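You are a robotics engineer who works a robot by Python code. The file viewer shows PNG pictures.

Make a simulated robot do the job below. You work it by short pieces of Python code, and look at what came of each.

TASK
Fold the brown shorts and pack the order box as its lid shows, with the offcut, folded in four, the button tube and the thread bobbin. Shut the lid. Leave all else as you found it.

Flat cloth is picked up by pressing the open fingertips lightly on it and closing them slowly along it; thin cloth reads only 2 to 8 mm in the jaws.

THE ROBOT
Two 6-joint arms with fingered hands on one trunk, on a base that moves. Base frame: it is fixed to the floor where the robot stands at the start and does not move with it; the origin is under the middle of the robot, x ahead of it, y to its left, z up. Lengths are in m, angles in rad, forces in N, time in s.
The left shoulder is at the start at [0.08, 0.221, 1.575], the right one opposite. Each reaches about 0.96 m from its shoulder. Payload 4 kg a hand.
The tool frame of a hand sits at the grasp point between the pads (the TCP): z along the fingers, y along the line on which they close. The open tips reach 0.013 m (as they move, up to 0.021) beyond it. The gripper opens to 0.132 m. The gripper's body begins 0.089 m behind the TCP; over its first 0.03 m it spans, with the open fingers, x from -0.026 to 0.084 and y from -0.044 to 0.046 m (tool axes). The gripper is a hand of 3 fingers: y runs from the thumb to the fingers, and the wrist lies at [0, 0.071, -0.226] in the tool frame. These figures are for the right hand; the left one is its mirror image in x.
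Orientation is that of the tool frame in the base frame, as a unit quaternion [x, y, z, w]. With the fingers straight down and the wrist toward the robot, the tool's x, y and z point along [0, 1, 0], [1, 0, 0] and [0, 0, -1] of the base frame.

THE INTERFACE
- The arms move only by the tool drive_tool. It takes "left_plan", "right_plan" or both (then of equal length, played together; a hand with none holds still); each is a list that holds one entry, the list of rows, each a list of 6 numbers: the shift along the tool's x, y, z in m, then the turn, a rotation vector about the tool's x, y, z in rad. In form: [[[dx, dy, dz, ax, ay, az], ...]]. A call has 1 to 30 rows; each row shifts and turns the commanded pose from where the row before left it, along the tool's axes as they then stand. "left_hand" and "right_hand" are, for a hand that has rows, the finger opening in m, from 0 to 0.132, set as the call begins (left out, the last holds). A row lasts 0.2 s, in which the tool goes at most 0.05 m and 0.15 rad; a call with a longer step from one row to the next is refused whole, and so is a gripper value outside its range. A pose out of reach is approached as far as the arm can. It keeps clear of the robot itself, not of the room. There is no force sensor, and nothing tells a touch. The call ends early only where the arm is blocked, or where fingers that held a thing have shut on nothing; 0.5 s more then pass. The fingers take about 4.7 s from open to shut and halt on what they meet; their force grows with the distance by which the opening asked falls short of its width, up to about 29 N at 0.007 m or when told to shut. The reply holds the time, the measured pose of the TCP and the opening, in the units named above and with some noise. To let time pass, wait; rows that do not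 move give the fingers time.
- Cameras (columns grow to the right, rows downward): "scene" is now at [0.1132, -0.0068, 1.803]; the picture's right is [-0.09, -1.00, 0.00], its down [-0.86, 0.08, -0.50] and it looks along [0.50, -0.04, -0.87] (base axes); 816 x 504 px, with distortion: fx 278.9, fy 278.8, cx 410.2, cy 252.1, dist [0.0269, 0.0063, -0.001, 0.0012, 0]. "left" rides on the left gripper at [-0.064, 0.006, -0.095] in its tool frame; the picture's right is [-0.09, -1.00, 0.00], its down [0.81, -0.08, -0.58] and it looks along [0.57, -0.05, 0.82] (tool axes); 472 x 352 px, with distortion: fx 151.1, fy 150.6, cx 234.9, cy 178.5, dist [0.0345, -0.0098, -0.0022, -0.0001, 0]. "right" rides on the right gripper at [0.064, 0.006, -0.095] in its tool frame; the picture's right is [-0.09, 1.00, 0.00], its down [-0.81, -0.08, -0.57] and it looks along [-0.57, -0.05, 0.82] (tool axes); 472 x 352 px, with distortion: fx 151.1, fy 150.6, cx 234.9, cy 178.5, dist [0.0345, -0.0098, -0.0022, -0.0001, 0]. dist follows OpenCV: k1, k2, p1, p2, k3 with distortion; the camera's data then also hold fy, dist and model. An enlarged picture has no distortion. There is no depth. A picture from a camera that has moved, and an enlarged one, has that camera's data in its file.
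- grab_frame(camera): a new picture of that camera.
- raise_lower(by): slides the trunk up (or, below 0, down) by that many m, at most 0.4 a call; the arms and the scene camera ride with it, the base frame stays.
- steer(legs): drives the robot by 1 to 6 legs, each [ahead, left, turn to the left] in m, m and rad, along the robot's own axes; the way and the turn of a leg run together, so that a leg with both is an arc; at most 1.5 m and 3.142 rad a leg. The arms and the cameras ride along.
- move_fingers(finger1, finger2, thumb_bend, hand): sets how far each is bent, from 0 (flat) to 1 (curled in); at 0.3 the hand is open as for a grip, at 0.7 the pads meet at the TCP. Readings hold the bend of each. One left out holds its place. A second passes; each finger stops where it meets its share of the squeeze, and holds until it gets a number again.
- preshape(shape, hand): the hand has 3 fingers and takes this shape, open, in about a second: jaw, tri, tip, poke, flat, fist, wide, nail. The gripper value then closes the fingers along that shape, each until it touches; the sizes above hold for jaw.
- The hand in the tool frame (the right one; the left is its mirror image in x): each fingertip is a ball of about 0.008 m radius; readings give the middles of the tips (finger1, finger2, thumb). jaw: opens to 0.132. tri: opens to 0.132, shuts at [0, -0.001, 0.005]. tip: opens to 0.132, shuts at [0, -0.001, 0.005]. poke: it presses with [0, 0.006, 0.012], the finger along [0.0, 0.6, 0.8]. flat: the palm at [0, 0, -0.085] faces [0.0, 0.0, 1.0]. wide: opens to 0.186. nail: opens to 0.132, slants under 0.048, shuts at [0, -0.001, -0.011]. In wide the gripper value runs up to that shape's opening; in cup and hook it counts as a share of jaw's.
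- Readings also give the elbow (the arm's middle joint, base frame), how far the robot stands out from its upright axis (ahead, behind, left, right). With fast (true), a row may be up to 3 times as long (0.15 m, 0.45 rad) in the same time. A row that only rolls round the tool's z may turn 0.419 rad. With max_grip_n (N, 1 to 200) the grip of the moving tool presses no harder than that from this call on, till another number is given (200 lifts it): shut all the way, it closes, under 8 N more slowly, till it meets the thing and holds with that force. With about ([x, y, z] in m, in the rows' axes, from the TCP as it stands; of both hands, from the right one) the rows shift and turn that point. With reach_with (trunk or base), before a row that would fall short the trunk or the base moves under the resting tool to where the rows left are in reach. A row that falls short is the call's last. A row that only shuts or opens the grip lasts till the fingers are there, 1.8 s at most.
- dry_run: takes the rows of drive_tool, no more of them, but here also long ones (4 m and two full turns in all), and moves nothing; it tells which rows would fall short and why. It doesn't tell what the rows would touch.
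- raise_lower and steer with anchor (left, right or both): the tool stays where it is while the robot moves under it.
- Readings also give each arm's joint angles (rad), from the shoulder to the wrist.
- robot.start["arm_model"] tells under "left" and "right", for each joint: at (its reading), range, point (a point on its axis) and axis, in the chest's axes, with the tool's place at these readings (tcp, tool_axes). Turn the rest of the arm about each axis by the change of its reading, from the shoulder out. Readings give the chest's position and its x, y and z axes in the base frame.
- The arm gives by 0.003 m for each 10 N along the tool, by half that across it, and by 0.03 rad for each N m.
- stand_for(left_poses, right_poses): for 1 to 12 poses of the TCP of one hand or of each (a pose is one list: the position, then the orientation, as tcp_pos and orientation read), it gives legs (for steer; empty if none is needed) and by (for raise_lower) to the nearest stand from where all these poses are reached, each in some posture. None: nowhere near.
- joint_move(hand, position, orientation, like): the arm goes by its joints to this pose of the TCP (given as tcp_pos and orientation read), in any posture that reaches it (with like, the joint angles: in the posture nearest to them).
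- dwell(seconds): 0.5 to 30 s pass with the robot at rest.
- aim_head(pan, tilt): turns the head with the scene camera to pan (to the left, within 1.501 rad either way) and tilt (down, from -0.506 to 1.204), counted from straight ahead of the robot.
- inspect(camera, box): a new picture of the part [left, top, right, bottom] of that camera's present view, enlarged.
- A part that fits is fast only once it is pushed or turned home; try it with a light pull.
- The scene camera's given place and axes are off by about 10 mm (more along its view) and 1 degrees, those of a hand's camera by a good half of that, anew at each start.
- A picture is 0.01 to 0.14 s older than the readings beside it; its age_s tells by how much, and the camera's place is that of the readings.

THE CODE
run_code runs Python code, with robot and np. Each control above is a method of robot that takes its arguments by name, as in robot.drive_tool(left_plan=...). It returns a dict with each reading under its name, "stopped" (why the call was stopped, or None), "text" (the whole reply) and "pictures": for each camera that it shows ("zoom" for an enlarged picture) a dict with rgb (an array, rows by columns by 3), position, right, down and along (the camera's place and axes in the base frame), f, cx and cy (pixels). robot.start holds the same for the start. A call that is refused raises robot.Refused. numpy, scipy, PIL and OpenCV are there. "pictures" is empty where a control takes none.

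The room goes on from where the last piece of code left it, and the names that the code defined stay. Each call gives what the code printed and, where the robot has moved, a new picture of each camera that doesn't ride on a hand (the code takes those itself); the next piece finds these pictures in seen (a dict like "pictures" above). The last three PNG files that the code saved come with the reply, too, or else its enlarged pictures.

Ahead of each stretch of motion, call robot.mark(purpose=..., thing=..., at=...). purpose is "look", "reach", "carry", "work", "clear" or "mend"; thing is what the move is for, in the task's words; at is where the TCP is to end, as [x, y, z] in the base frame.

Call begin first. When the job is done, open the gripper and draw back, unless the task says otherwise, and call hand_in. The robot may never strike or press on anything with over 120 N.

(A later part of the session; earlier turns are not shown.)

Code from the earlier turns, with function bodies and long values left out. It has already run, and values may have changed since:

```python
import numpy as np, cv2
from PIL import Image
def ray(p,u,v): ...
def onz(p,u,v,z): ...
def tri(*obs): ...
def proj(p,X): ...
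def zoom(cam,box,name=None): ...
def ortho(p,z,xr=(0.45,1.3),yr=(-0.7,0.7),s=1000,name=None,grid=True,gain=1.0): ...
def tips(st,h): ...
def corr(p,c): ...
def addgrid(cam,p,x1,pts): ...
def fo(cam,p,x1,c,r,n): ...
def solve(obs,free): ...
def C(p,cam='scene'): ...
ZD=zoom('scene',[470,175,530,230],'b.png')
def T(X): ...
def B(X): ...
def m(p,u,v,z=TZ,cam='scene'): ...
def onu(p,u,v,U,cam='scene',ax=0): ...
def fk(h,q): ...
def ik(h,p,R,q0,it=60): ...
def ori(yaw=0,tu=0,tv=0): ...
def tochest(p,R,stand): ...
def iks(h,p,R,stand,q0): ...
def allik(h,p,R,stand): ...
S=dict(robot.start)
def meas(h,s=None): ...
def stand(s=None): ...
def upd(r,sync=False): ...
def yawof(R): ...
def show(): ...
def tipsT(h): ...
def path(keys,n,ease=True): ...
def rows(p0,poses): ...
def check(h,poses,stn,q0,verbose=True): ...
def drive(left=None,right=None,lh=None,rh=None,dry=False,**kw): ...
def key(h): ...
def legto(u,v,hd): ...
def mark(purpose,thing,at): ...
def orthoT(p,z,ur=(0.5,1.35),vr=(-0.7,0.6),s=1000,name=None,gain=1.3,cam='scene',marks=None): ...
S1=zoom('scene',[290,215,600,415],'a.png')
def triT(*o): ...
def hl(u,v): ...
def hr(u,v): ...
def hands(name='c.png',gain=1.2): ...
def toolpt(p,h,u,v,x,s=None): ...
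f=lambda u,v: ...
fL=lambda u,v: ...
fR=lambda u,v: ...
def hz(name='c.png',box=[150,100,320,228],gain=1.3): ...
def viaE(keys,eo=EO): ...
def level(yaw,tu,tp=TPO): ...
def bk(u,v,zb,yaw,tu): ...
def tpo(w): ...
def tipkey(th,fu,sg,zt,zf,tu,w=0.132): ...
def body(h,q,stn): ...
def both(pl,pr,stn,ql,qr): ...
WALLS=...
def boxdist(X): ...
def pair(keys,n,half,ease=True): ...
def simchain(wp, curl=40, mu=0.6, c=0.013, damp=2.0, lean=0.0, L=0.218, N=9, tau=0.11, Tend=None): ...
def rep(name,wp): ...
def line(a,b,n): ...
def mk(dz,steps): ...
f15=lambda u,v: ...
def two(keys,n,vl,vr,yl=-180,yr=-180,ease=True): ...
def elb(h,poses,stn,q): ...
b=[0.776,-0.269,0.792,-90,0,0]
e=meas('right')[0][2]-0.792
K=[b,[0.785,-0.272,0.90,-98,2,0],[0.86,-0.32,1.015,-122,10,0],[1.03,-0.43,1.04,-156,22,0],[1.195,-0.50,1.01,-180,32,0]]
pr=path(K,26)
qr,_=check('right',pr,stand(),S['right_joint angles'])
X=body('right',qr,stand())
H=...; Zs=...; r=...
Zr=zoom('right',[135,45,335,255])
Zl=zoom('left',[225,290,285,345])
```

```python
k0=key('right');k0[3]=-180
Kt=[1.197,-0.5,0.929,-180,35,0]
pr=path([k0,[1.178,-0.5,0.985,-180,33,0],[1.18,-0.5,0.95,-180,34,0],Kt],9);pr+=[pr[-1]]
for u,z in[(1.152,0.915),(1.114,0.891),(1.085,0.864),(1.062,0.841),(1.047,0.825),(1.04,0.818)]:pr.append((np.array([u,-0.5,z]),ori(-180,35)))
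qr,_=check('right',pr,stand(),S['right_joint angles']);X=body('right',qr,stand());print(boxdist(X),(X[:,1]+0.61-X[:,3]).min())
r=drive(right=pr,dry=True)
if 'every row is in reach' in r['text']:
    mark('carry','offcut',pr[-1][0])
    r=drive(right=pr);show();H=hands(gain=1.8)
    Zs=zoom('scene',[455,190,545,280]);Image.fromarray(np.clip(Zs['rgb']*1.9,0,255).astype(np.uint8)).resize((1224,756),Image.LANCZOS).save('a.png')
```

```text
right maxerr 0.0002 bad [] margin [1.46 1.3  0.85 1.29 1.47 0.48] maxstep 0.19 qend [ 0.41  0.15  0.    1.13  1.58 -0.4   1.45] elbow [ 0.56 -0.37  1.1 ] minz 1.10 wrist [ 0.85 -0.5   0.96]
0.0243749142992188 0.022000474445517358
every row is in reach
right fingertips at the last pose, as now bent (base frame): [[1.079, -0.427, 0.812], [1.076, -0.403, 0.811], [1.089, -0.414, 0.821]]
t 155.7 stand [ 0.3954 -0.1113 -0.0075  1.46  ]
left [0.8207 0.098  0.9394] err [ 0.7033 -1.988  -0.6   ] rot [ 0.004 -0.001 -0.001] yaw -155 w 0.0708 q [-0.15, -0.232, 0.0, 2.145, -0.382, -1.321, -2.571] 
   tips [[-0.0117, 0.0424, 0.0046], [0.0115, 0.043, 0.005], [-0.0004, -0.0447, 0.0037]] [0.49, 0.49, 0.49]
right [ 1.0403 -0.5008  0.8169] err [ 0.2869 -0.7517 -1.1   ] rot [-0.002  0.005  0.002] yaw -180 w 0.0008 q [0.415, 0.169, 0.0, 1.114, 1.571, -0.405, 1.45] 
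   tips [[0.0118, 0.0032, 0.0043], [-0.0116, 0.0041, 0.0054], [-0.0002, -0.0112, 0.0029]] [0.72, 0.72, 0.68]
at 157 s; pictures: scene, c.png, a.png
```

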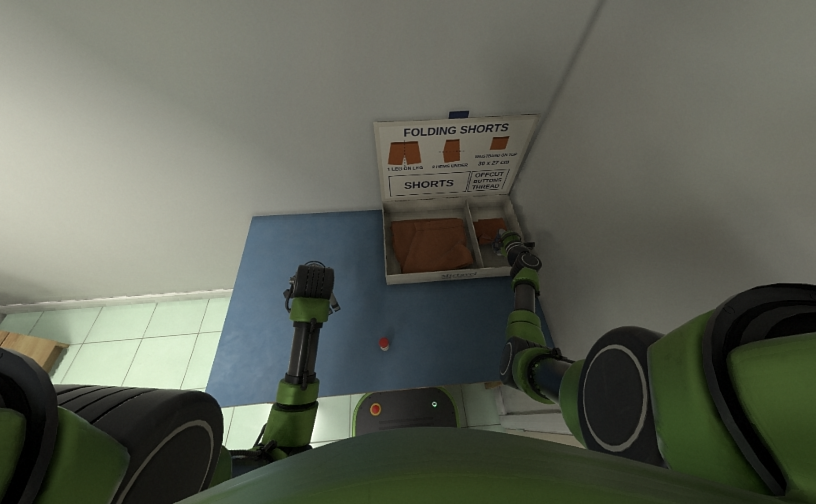

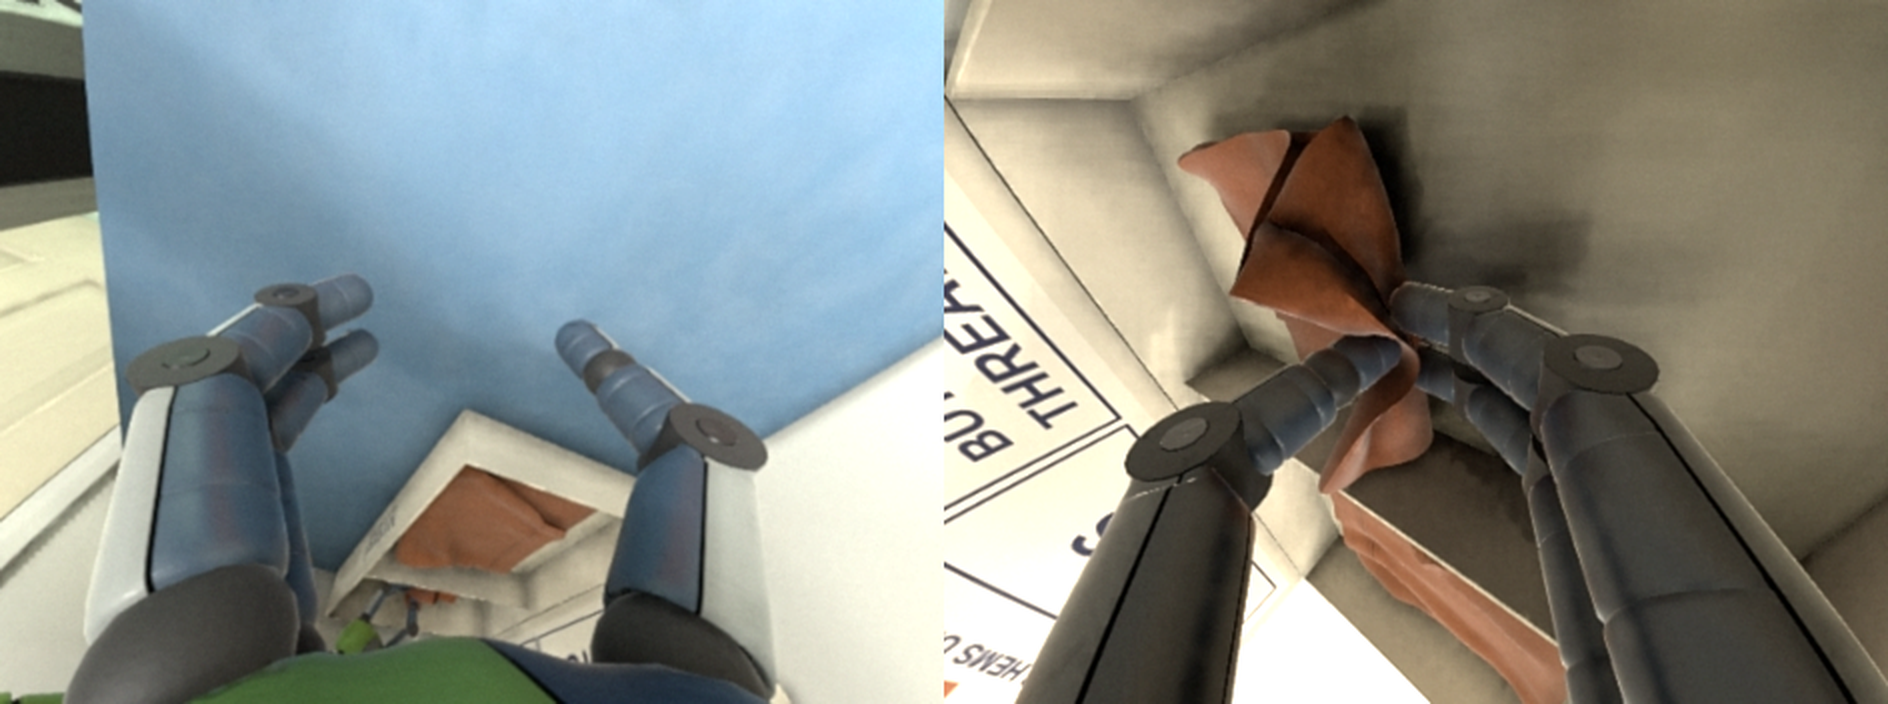

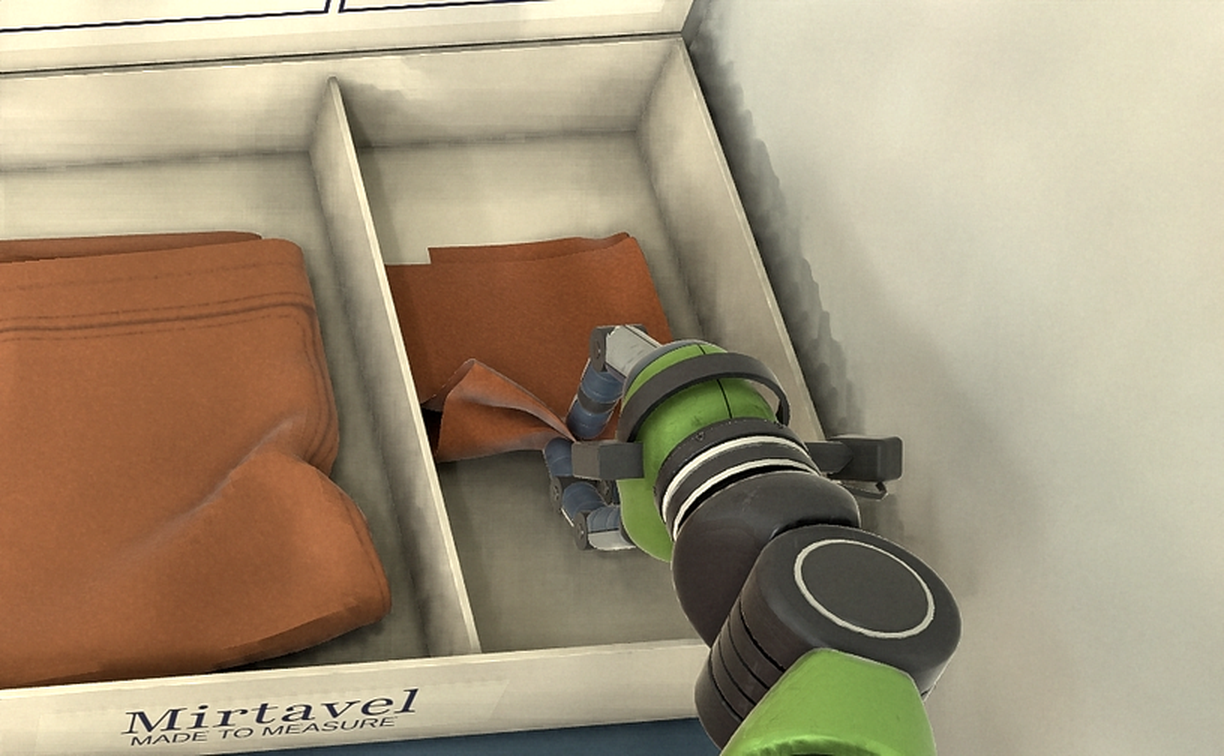

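```python
k0=[1.04,-0.5,0.818,-180,35,0];k1=[1.036,-0.5,0.822,-180,35,0]
mark('clear','offcut',k1)
r=drive(right=path([k0,k1],7),rh=0.04);show();H=hands(gain=1.8)
Zs=zoom('scene',[455,190,545,280]);Image.fromarray(np.clip(Zs['rgb']*1.9,0,255).astype(np.uint8)).resize((1224,756),Image.LANCZOS).save('a.png');print(tipsT('right'))
```

```text
t 159.8 stand [ 0.3954 -0.1113 -0.0075  1.46  ]
left [0.8205 0.098  0.9395] err [ 0.504  -1.9717 -0.5   ] rot [ 0.004 -0.001 -0.001] yaw -155 w 0.0708 q [-0.15, -0.232, 0.0, 2.145, -0.382, -1.321, -2.571] 
   tips [[-0.0117, 0.0424, 0.0046], [0.0115, 0.043, 0.005], [-0.0004, -0.0447, 0.0037]] [0.49, 0.49, 0.49]
right [ 1.0367 -0.5007  0.8214] err [ 0.6826 -0.658  -0.6   ] rot [-0.002  0.005  0.002] yaw -180 w 0.04 q [0.419, 0.154, 0.0, 1.147, 1.529, -0.408, 1.496] 
   tips [[0.0124, 0.0287, 0.0049], [-0.0121, 0.0279, 0.0052], [-0.0001, -0.0291, 0.0037]] [0.58, 0.58, 0.58]
[[ 1.0159 -0.5132  0.8011]
 [ 1.0167 -0.4887  0.8012]
 [ 1.0627 -0.5005  0.8349]]
at 160 s; pictures: scene, c.png, a.png
```

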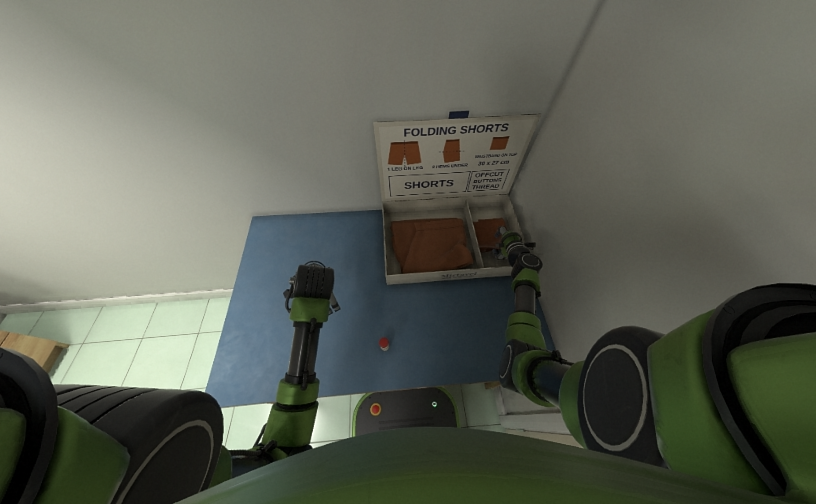

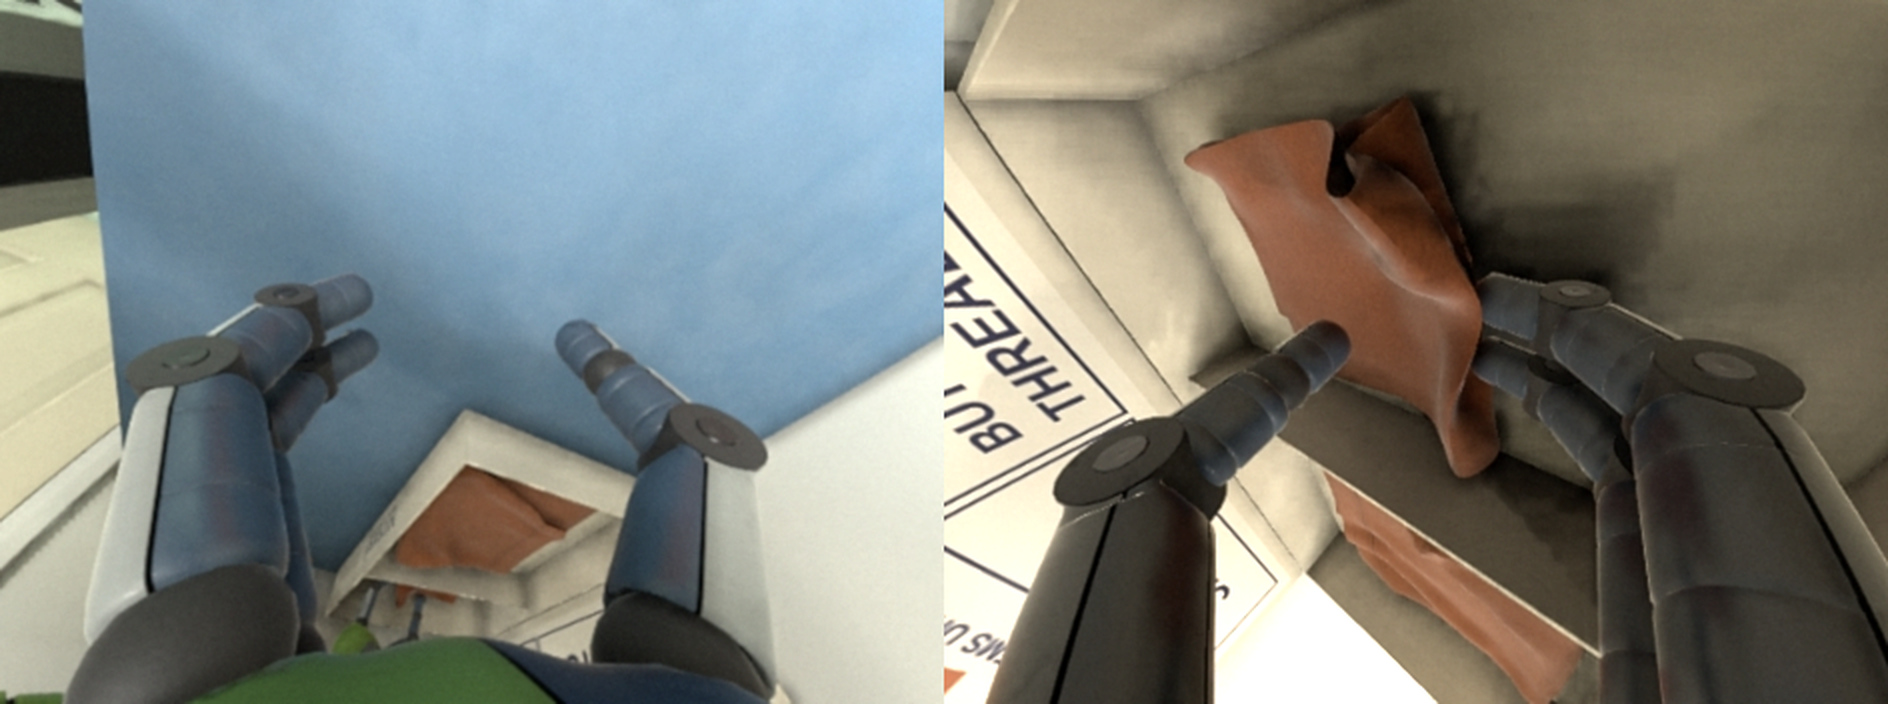

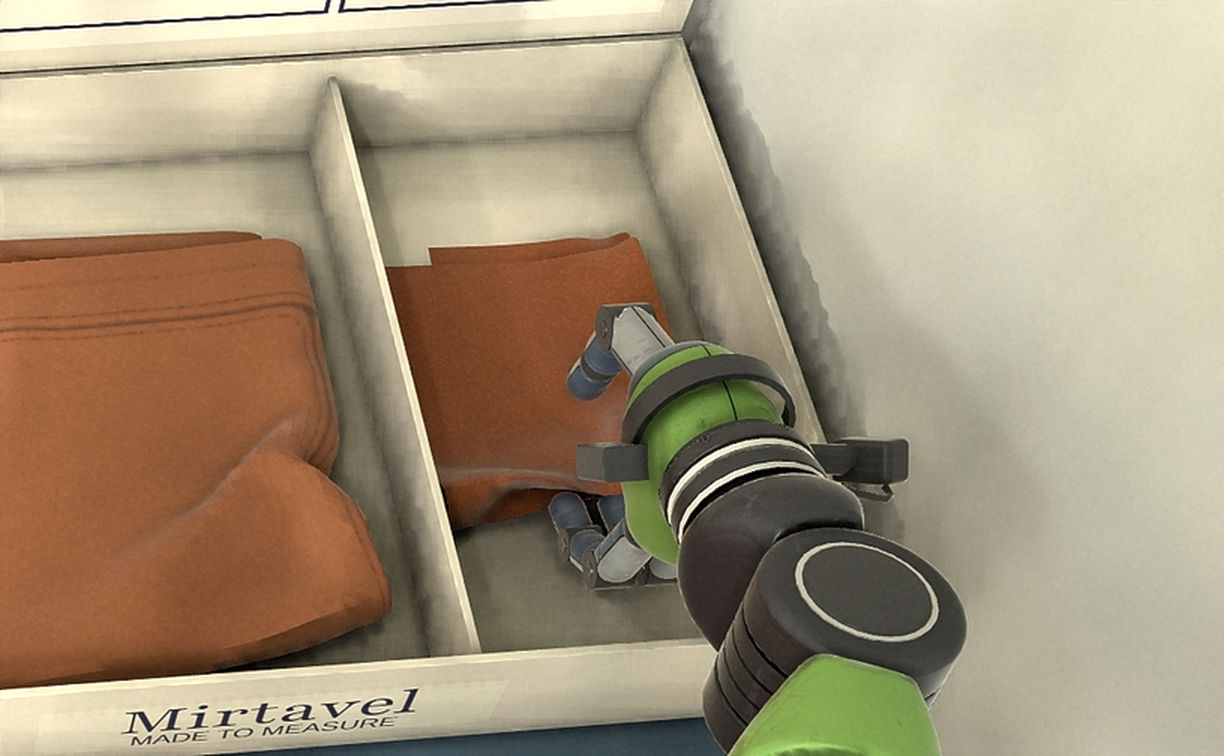

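```python
pr=path([k1,[1.015,-0.5,0.823,-180,27,0],[0.998,-0.497,0.85,-180,16,0],[0.975,-0.485,0.905,-174,6,0]],11)
qr,_=check('right',pr,stand(),S['right_joint angles']);q=S['right_joint angles'];d=[]
for p,R in pr:
    q,_=iks('right',p,R,stand(),q);d.append(min(boxdist(body('right',q,stand())),boxdist(np.c_[p+tpo(.04)@R.T,[.008]*3])))
print(np.round(d,3))
if min(d)>0.008:
    r=drive(right=pr);show();H=hands(gain=1.8)
    Zs=zoom('scene',[455,190,545,280]);Image.fromarray(np.clip(Zs['rgb']*1.9,0,255).astype(np.uint8)).resize((1224,756),Image.LANCZOS).save('a.png')
    Zr=zoom('right',[40,60,260,230]);Image.fromarray(np.clip(Zr['rgb']*2.0,0,255).astype(np.uint8)).resize((1180,880),Image.LANCZOS).save('b.png')
```

```text
right maxerr 0.0001 bad [] margin [1.45 1.26 0.96 1.41 0.96 0.42] maxstep 0.18 qend [ 0.37  0.14  0.    1.61  0.38 -1.05  2.59] elbow [ 0.56 -0.37  1.1 ] minz 1.09 wrist [ 0.88 -0.49  1.12]
[0.014 0.015 0.014 0.008 0.004 0.006 0.019 0.035 0.031 0.035 0.042]
at 160 s; pictures: none, as the robot has not moved
```

```python
pr=path([k1,[1.018,-0.5,0.825,-180,20,0],[1.0,-0.497,0.855,-180,10,0],[0.975,-0.485,0.905,-174,4,0]],12)
q=S['right_joint angles'];d=[]
for p,R in pr:
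    q,_=iks('right',p,R,stand(),q);d.append(min(boxdist(body('right',q,stand())),boxdist(np.c_[p+tpo(.04)@R.T,[.008]*3])))
print(np.round(d,3))
if min(d)>0.008:
    r=drive(right=pr);show();H=hands(gain=1.8)
    Zs=zoom('scene',[455,190,545,280]);Image.fromarray(np.clip(Zs['rgb']*1.9,0,255).astype(np.uint8)).resize((1224,756),Image.LANCZOS).save('a.png')
    Zr=zoom('right',[40,60,260,230]);Image.fromarray(np.clip(Zr['rgb']*2.0,0,255).astype(np.uint8)).resize((1180,880),Image.LANCZOS).save('b.png')
```

```text
[0.015 0.017 0.019 0.016 0.013 0.015 0.024 0.036 0.035 0.034 0.038 0.043]
t 162.8 stand [ 0.3954 -0.1113 -0.0075  1.46  ]
left [0.8205 0.098  0.9395] err [ 0.504  -1.9717 -0.5   ] rot [ 0.004 -0.001  0.001] yaw -155 w 0.0708 q [-0.15, -0.232, 0.0, 2.147, -0.382, -1.321, -2.571] 
   tips [[-0.0117, 0.0424, 0.0046], [0.0115, 0.043, 0.005], [-0.0004, -0.0447, 0.0037]] [0.49, 0.49, 0.49]
right [ 0.9754 -0.4859  0.9044] err [ 0.379  -0.9183 -0.6   ] rot [-0.001  0.003 -0.001] yaw -174 w 0.04 q [0.367, 0.183, 0.0, 1.58, 0.363, -1.082, 2.606] 
   tips [[0.0124, 0.0287, 0.0049], [-0.0121, 0.0279, 0.0052], [-0.0001, -0.0291, 0.0037]] [0.58, 0.58, 0.58]
at 163 s; pictures: scene, c.png, a.png, b.png
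```

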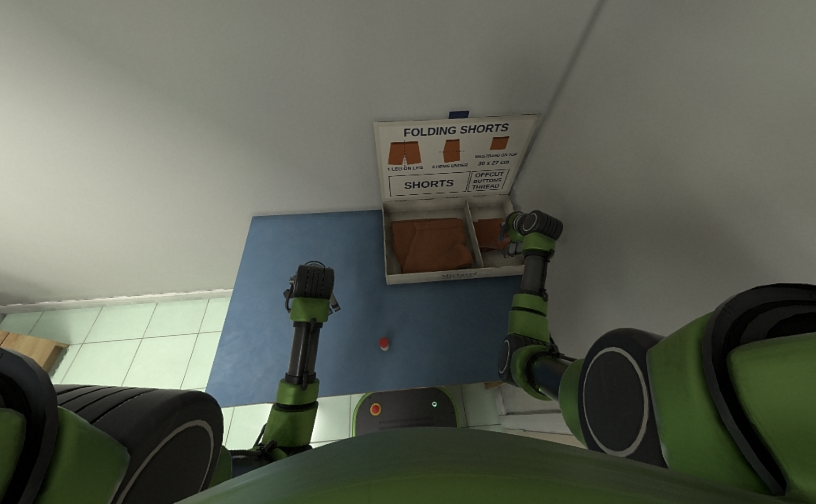

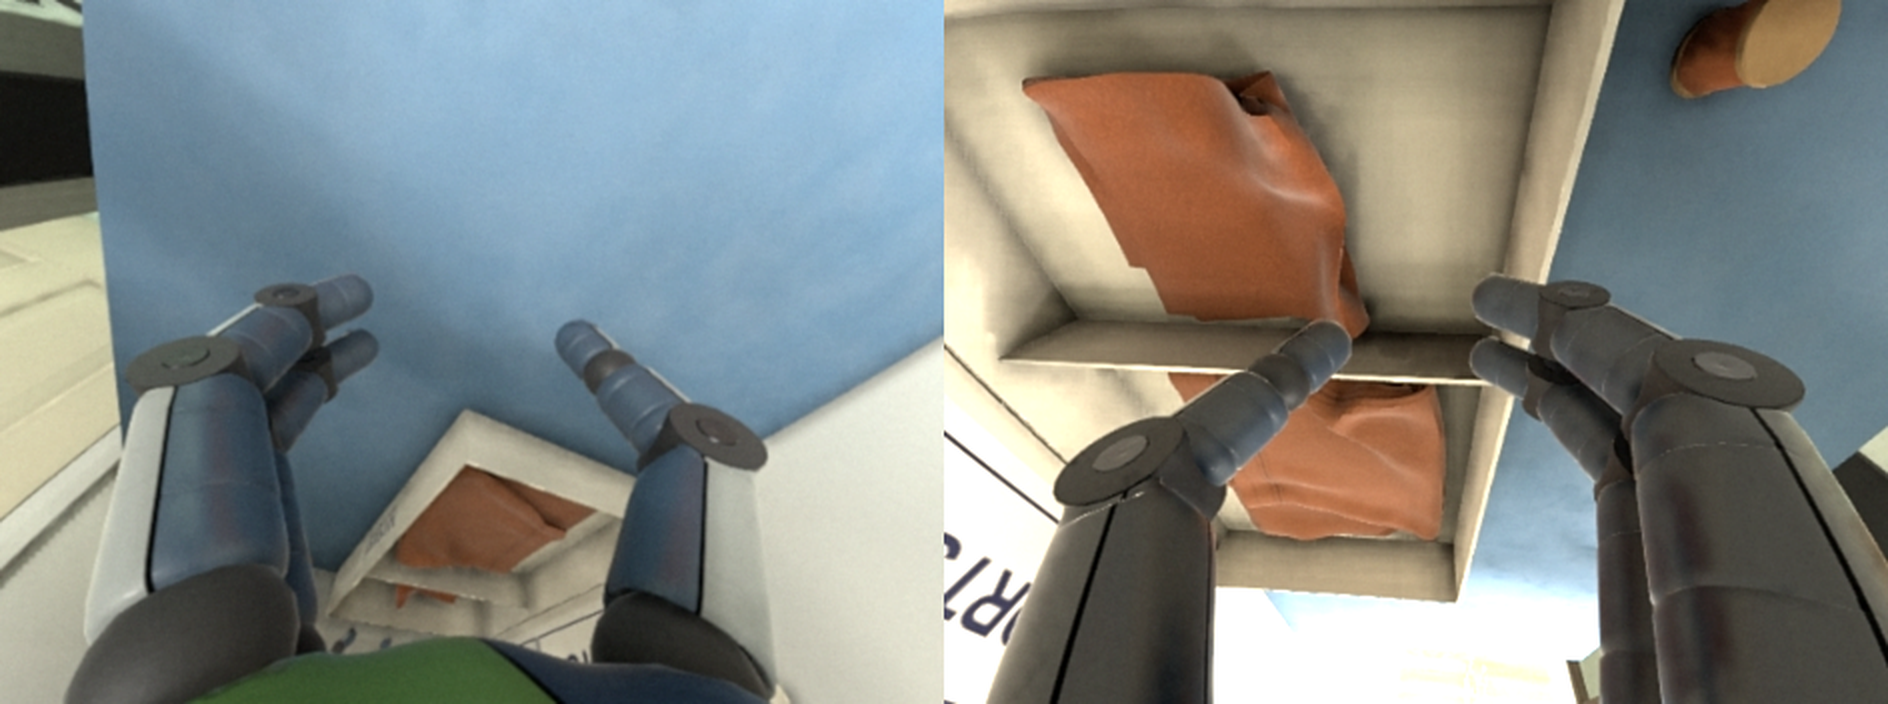

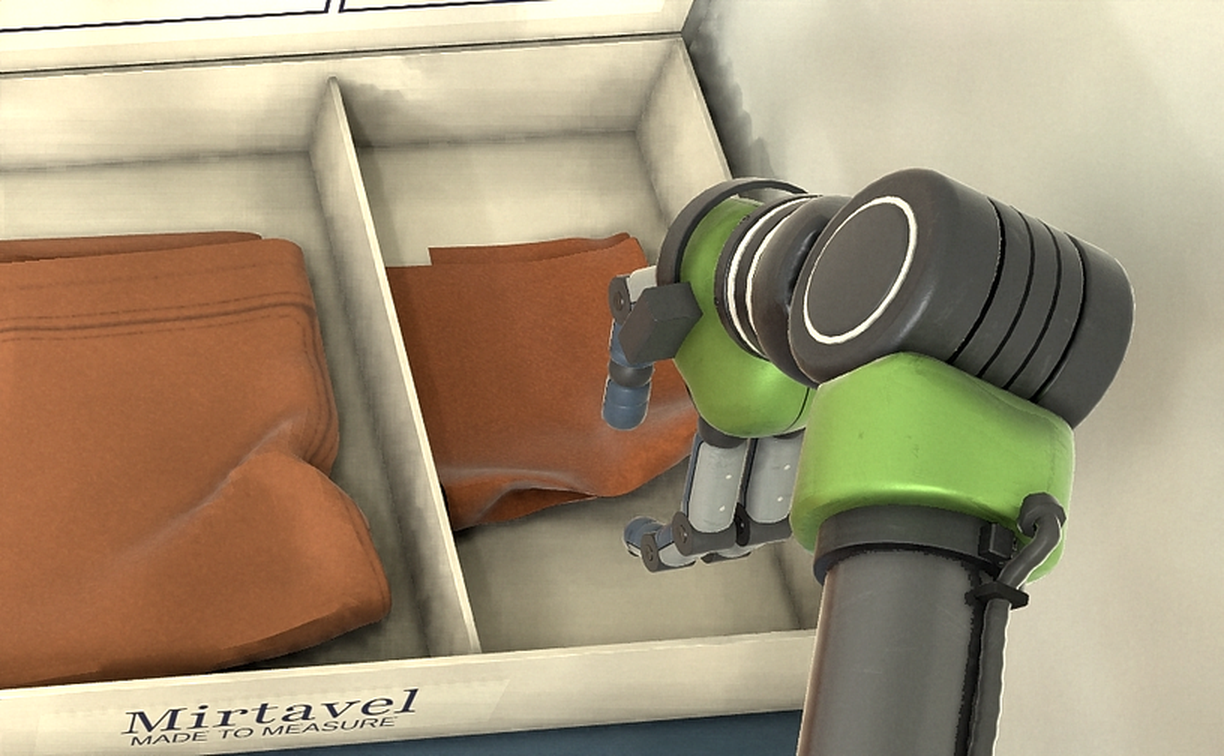

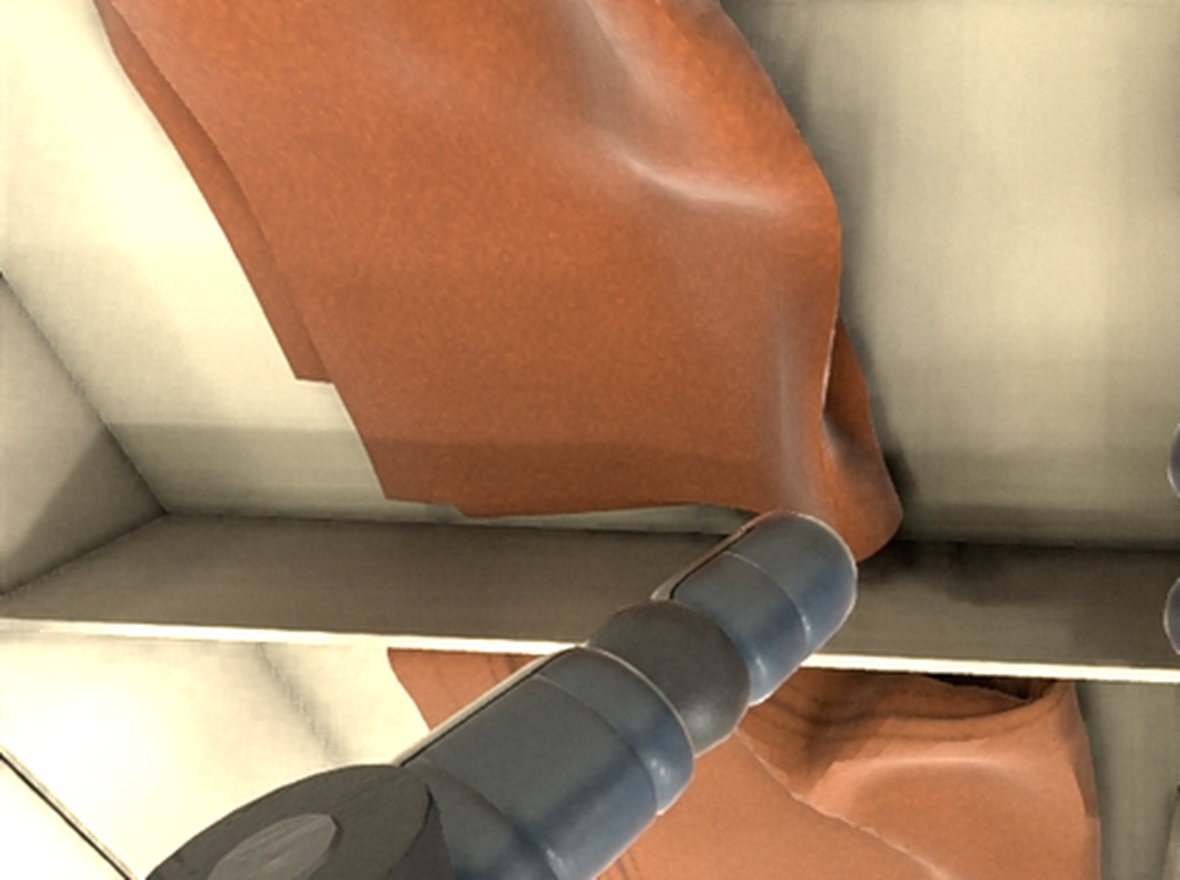

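```python
Zr2=zoom('right',[30,20,230,180])
ims=[orthoT(p,z,ur=(0.9,1.26),vr=(-0.62,-0.39),s=2000,cam=c,gain=1.9) for p,c,z in[(Zr2,'right',0.788),(Zs,'scene',0.788),(Zr2,'right',0.805),(Zs,'scene',0.805)]]
Image.fromarray(np.hstack(ims)).save('a.png')
Zr3=zoom('right',[120,20,220,120]);Image.fromarray(np.clip(Zr3['rgb']*2.0,0,255).astype(np.uint8)).resize((1180,880),Image.LANCZOS).save('b.png')
print('bobbin top',triT((H['right'],'right',*fR(1790,35)),(ZD,'scene',430,327),(S1,'scene',754,220)))
```

```text
bobbin top (array([ 0.8462, -0.5698,  0.8244]), array([0.5, 0.8, 0.7]))
at 163 s; pictures: a.png, b.png
```

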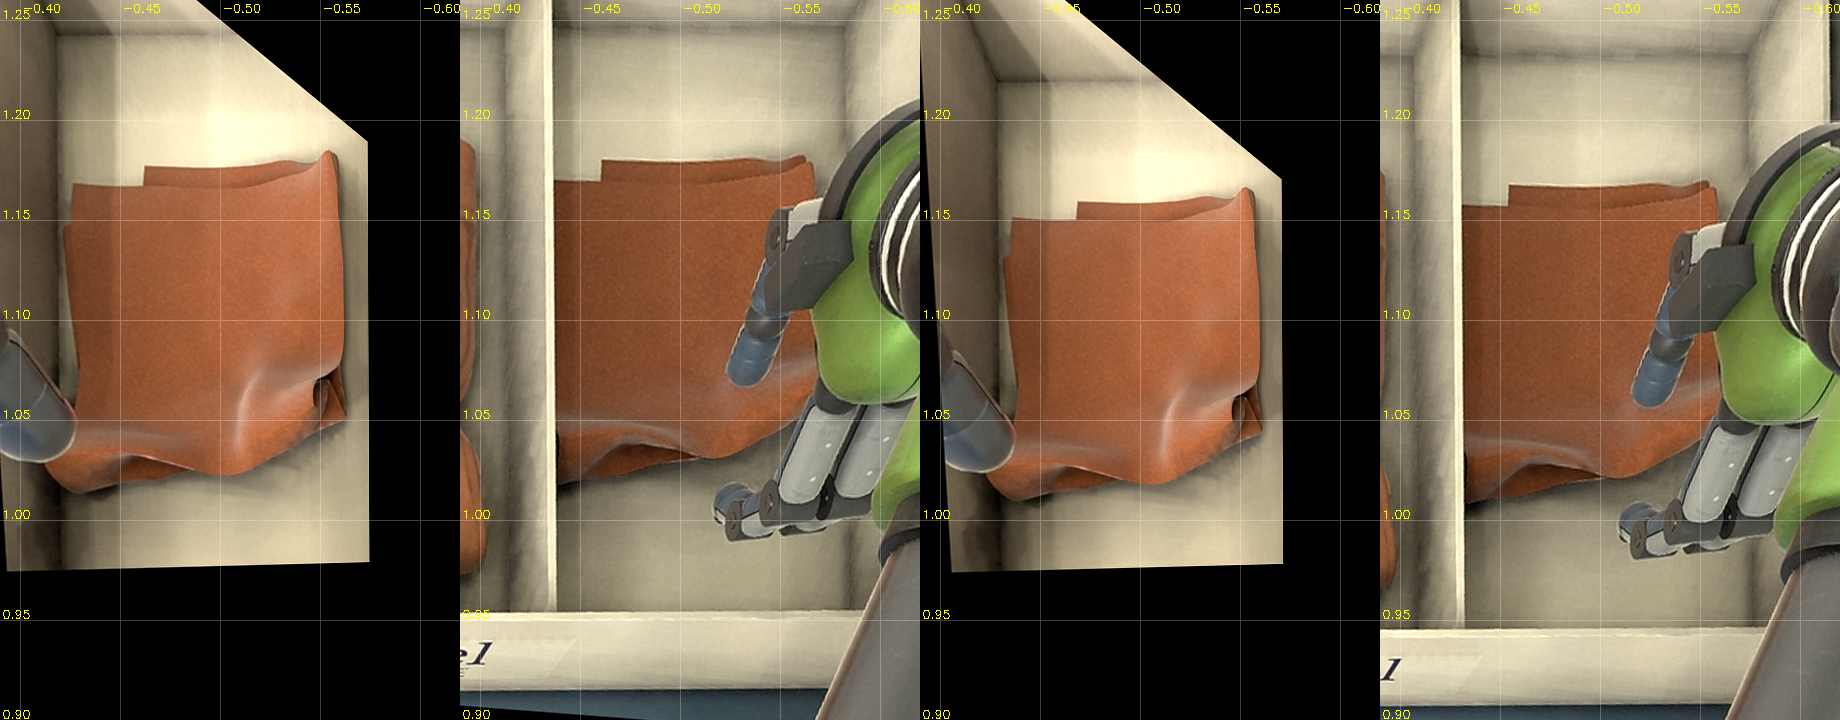

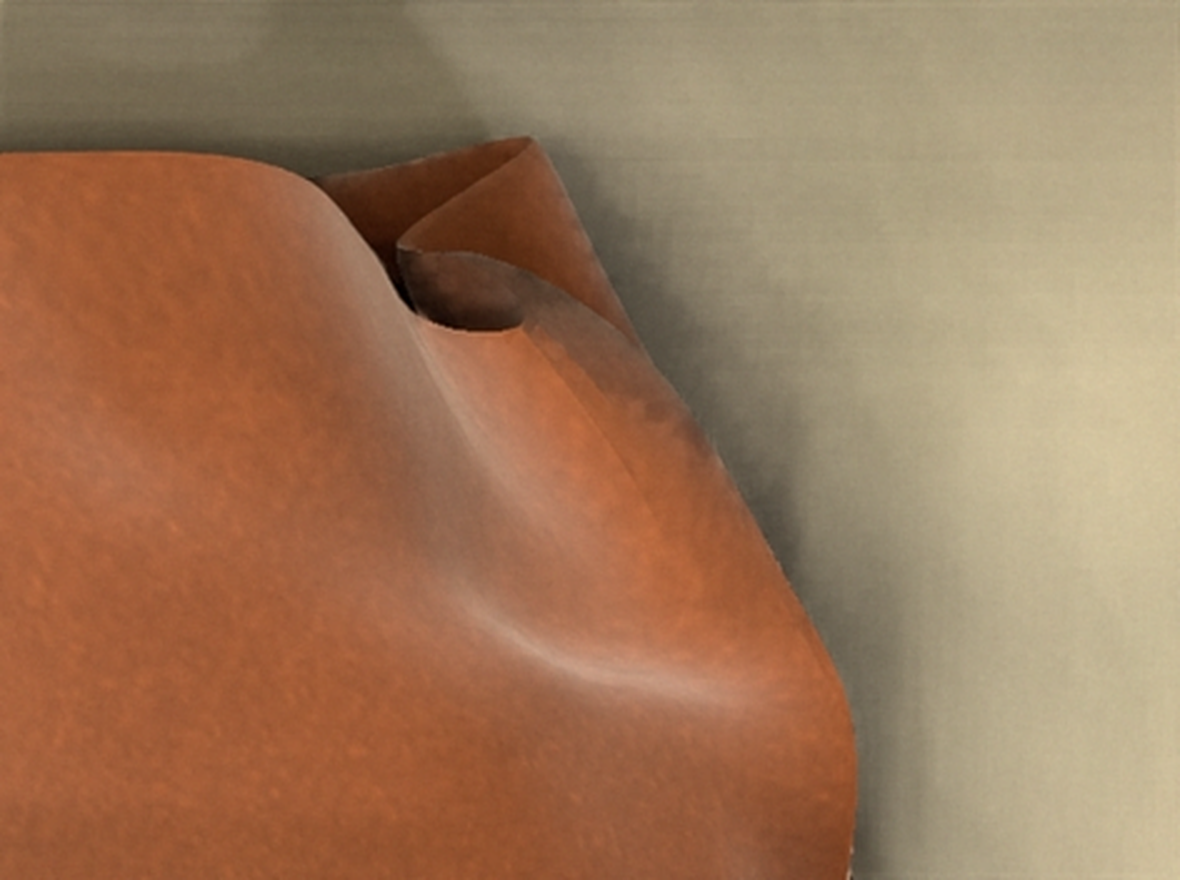

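```python
def clear(pr,w,h='right'):
    q=S[h+'_joint angles'];d=[];wl=[]
    sg=1 if h=='right' else -1
    cam=np.array([[sg*x,y,z] for x in(.05,.084) for y in(-.012,.024) for z in(-.089,-.119)])
    for p,R in pr:
        q,_=iks(h,p,R,stand(),q);X=body(h,q,stand());X=np.delete(X,-4,0);X[-3:,:3]=p+np.array([[.012,.047+.13*w,-.05],[-.012,.047+.13*w,-.05],[0,-.047-.13*w,-.05]])@R.T
        X=np.vstack([X,np.c_[p+cam@R.T,[0.002]*8]]);Tp=np.c_[p+tpo(w)@R.T,[.008]*3]
        mid=(Tp+X[-11:-8])/2;mid[:,3]=.01;X=np.vstack([X,mid])
        W_=WALLS[:];WALLS.pop();d.append(min(boxdist(X),boxdist(Tp)));WALLS[:]=W_
        X=np.vstack([X,Tp]);wl.append(min((X[:,1]+0.608-X[:,3]).min(),(1.277-X[:,0]-X[:,3]).min()))
    print('box',np.round(d,3),'\nwall',np.round(wl,3));return min(d),min(wl)
k0=key('right')
K=[k0,[1.04,-0.51,0.885,-178,6,-8],[1.082,-0.53,0.845,-180,6,-14],[1.076,-0.532,0.819,-180,4,-14]]
pr=path(K,10)+path([K[-1],[1.04,-0.532,0.809,-180,2,-14],[1.006,-0.53,0.807,-180,0,-14]],9)+path([[1.006,-0.53,0.807,-180,0,-14],[0.998,-0.52,0.85,-178,0,-10],[0.975,-0.49,0.90,-170,0,-3]],7)
check('right',pr,stand(),S['right_joint angles']);d,wl=clear(pr,0.0)
r=drive(right=pr,dry=True)
```

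```text
right maxerr 0.0002 bad [] margin [1.52 1.34 0.81 2.54 0.87 0.25] maxstep 0.15 qend [ 0.35  0.2   0.    1.54  0.32 -1.14  2.55] elbow [ 0.58 -0.37  1.1 ] minz 1.10 wrist [ 0.91 -0.49  1.13]
box [0.065 0.073 0.068 0.057 0.044 0.036 0.034 0.034 0.033 0.033 0.033 0.033 0.033 0.033 0.033 0.034 0.034 0.029 0.024 0.024 0.027 0.034 0.042 0.047 0.05  0.052] 
wall [0.033 0.03  0.026 0.023 0.019 0.016 0.015 0.014 0.014 0.014 0.014 0.014 0.014 0.014 0.014 0.014 0.015 0.016 0.016 0.015 0.016 0.017 0.019 0.024 0.029 0.034]
every row is in reach
right fingertips at the last pose, as now bent (base frame): [[0.987, -0.429, 0.895], [0.982, -0.406, 0.894], [1.04, -0.403, 0.895]]
at 163 s; pictures: scene
```

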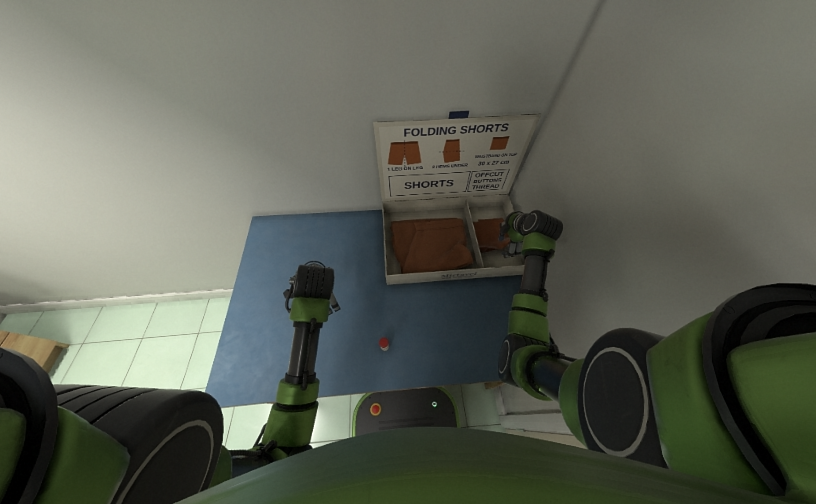

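```python
show()
z=zoom('scene',[380,190,545,290],'box.png')
H=hands('hands.png',1.0)
```

```text
t 162.8 stand [ 0.3954 -0.1113 -0.0075  1.46  ]
left [0.8205 0.098  0.9395] err [ 0.504  -1.9717 -0.5   ] rot [ 0.004 -0.001  0.001] yaw -155 w 0.0708 q [-0.15, -0.232, 0.0, 2.147, -0.382, -1.321, -2.571] 
   tips [[-0.0117, 0.0424, 0.0046], [0.0115, 0.043, 0.005], [-0.0004, -0.0447, 0.0037]] [0.49, 0.49, 0.49]
right [ 0.9754 -0.4859  0.9044] err [ 0.379  -0.9183 -0.6   ] rot [-0.001  0.003 -0.001] yaw -174 w 0.04 q [0.367, 0.183, 0.0, 1.58, 0.363, -1.082, 2.606] 
   tips [[0.0124, 0.0287, 0.0049], [-0.0121, 0.0279, 0.0052], [-0.0001, -0.0291, 0.0037]] [0.58, 0.58, 0.58]
at 163 s; pictures: box.png, hands.png
```

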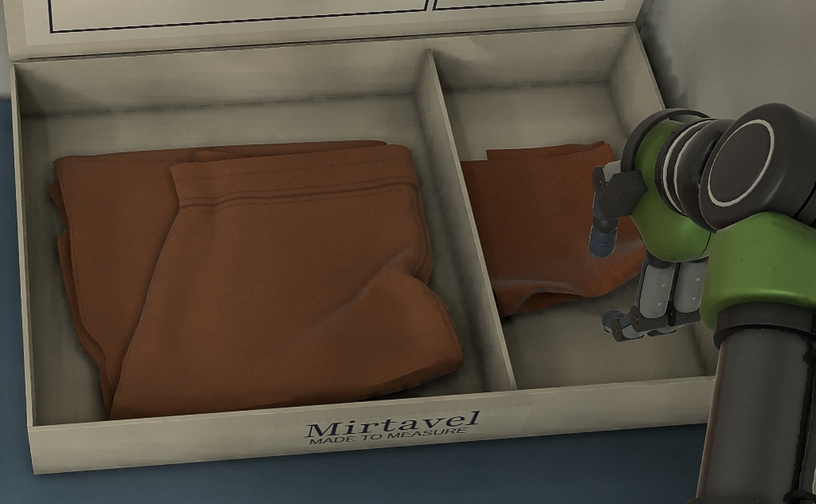

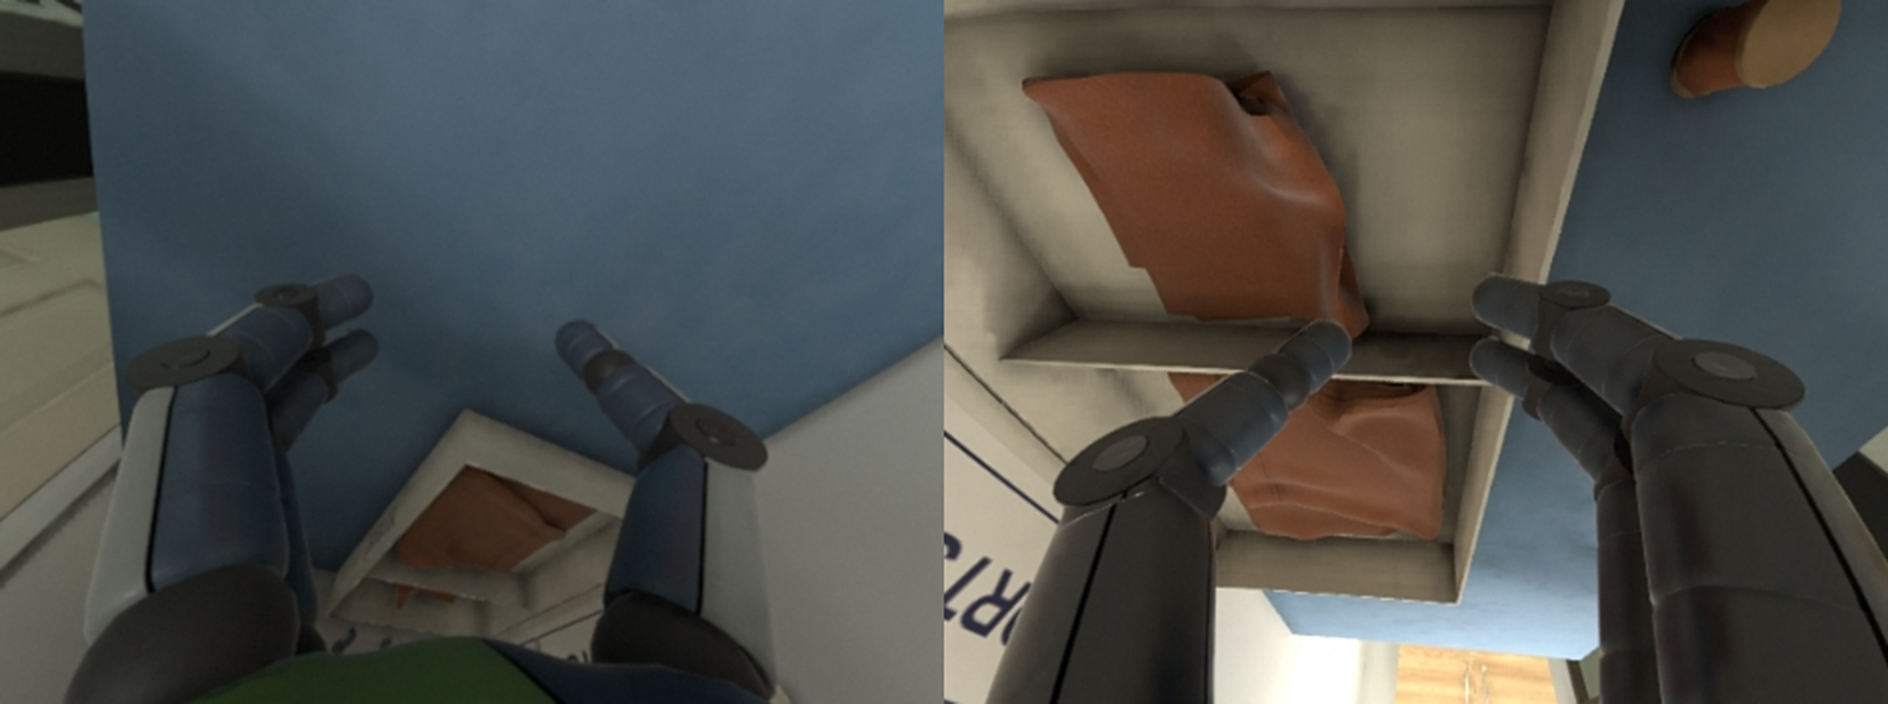

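```python
p=robot.grab_frame(camera='scene')['pictures']['scene']
Image.fromarray(np.clip(p['rgb']*1.3,0,255).astype(np.uint8)).resize((1632,1008),Image.LANCZOS).save('s.png')
z=zoom('scene',[365,100,555,217],'lid.png')
z=zoom('right',[20,10,260,190],'oc.png')
for a,R in pr: print(a.round(3), round(yawof(R)))
```

```text
[ 0.989 -0.49   0.903] -175
[ 1.008 -0.497  0.898] -176
[ 1.028 -0.505  0.891] -177
[ 1.047 -0.513  0.881] -178
[ 1.067 -0.522  0.866] -179
[ 1.081 -0.529  0.849] -179
[ 1.082 -0.531  0.838] -179
[ 1.081 -0.532  0.829] -179
[ 1.079 -0.532  0.823] -179
[ 1.076 -0.532  0.819] -180
[ 1.071 -0.532  0.817] -180
[ 1.063 -0.532  0.814] -180
[ 1.054 -0.532  0.812] -180
[ 1.045 -0.532  0.81 ] -180
[ 1.035 -0.532  0.809] -180
[ 1.026 -0.532  0.808] -180
[ 1.018 -0.531  0.807] -180
[ 1.011 -0.53   0.807] -180
[ 1.006 -0.53   0.807] -180
[ 1.005 -0.529  0.815] -180
[ 1.004 -0.527  0.827] -179
[ 1.    -0.523  0.842] -179
[ 0.995 -0.517  0.858] -177
[ 0.988 -0.508  0.875] -175
[ 0.981 -0.498  0.89 ] -172
[ 0.975 -0.49   0.9  ] -170
at 163 s; pictures: s.png, lid.png, oc.png
```

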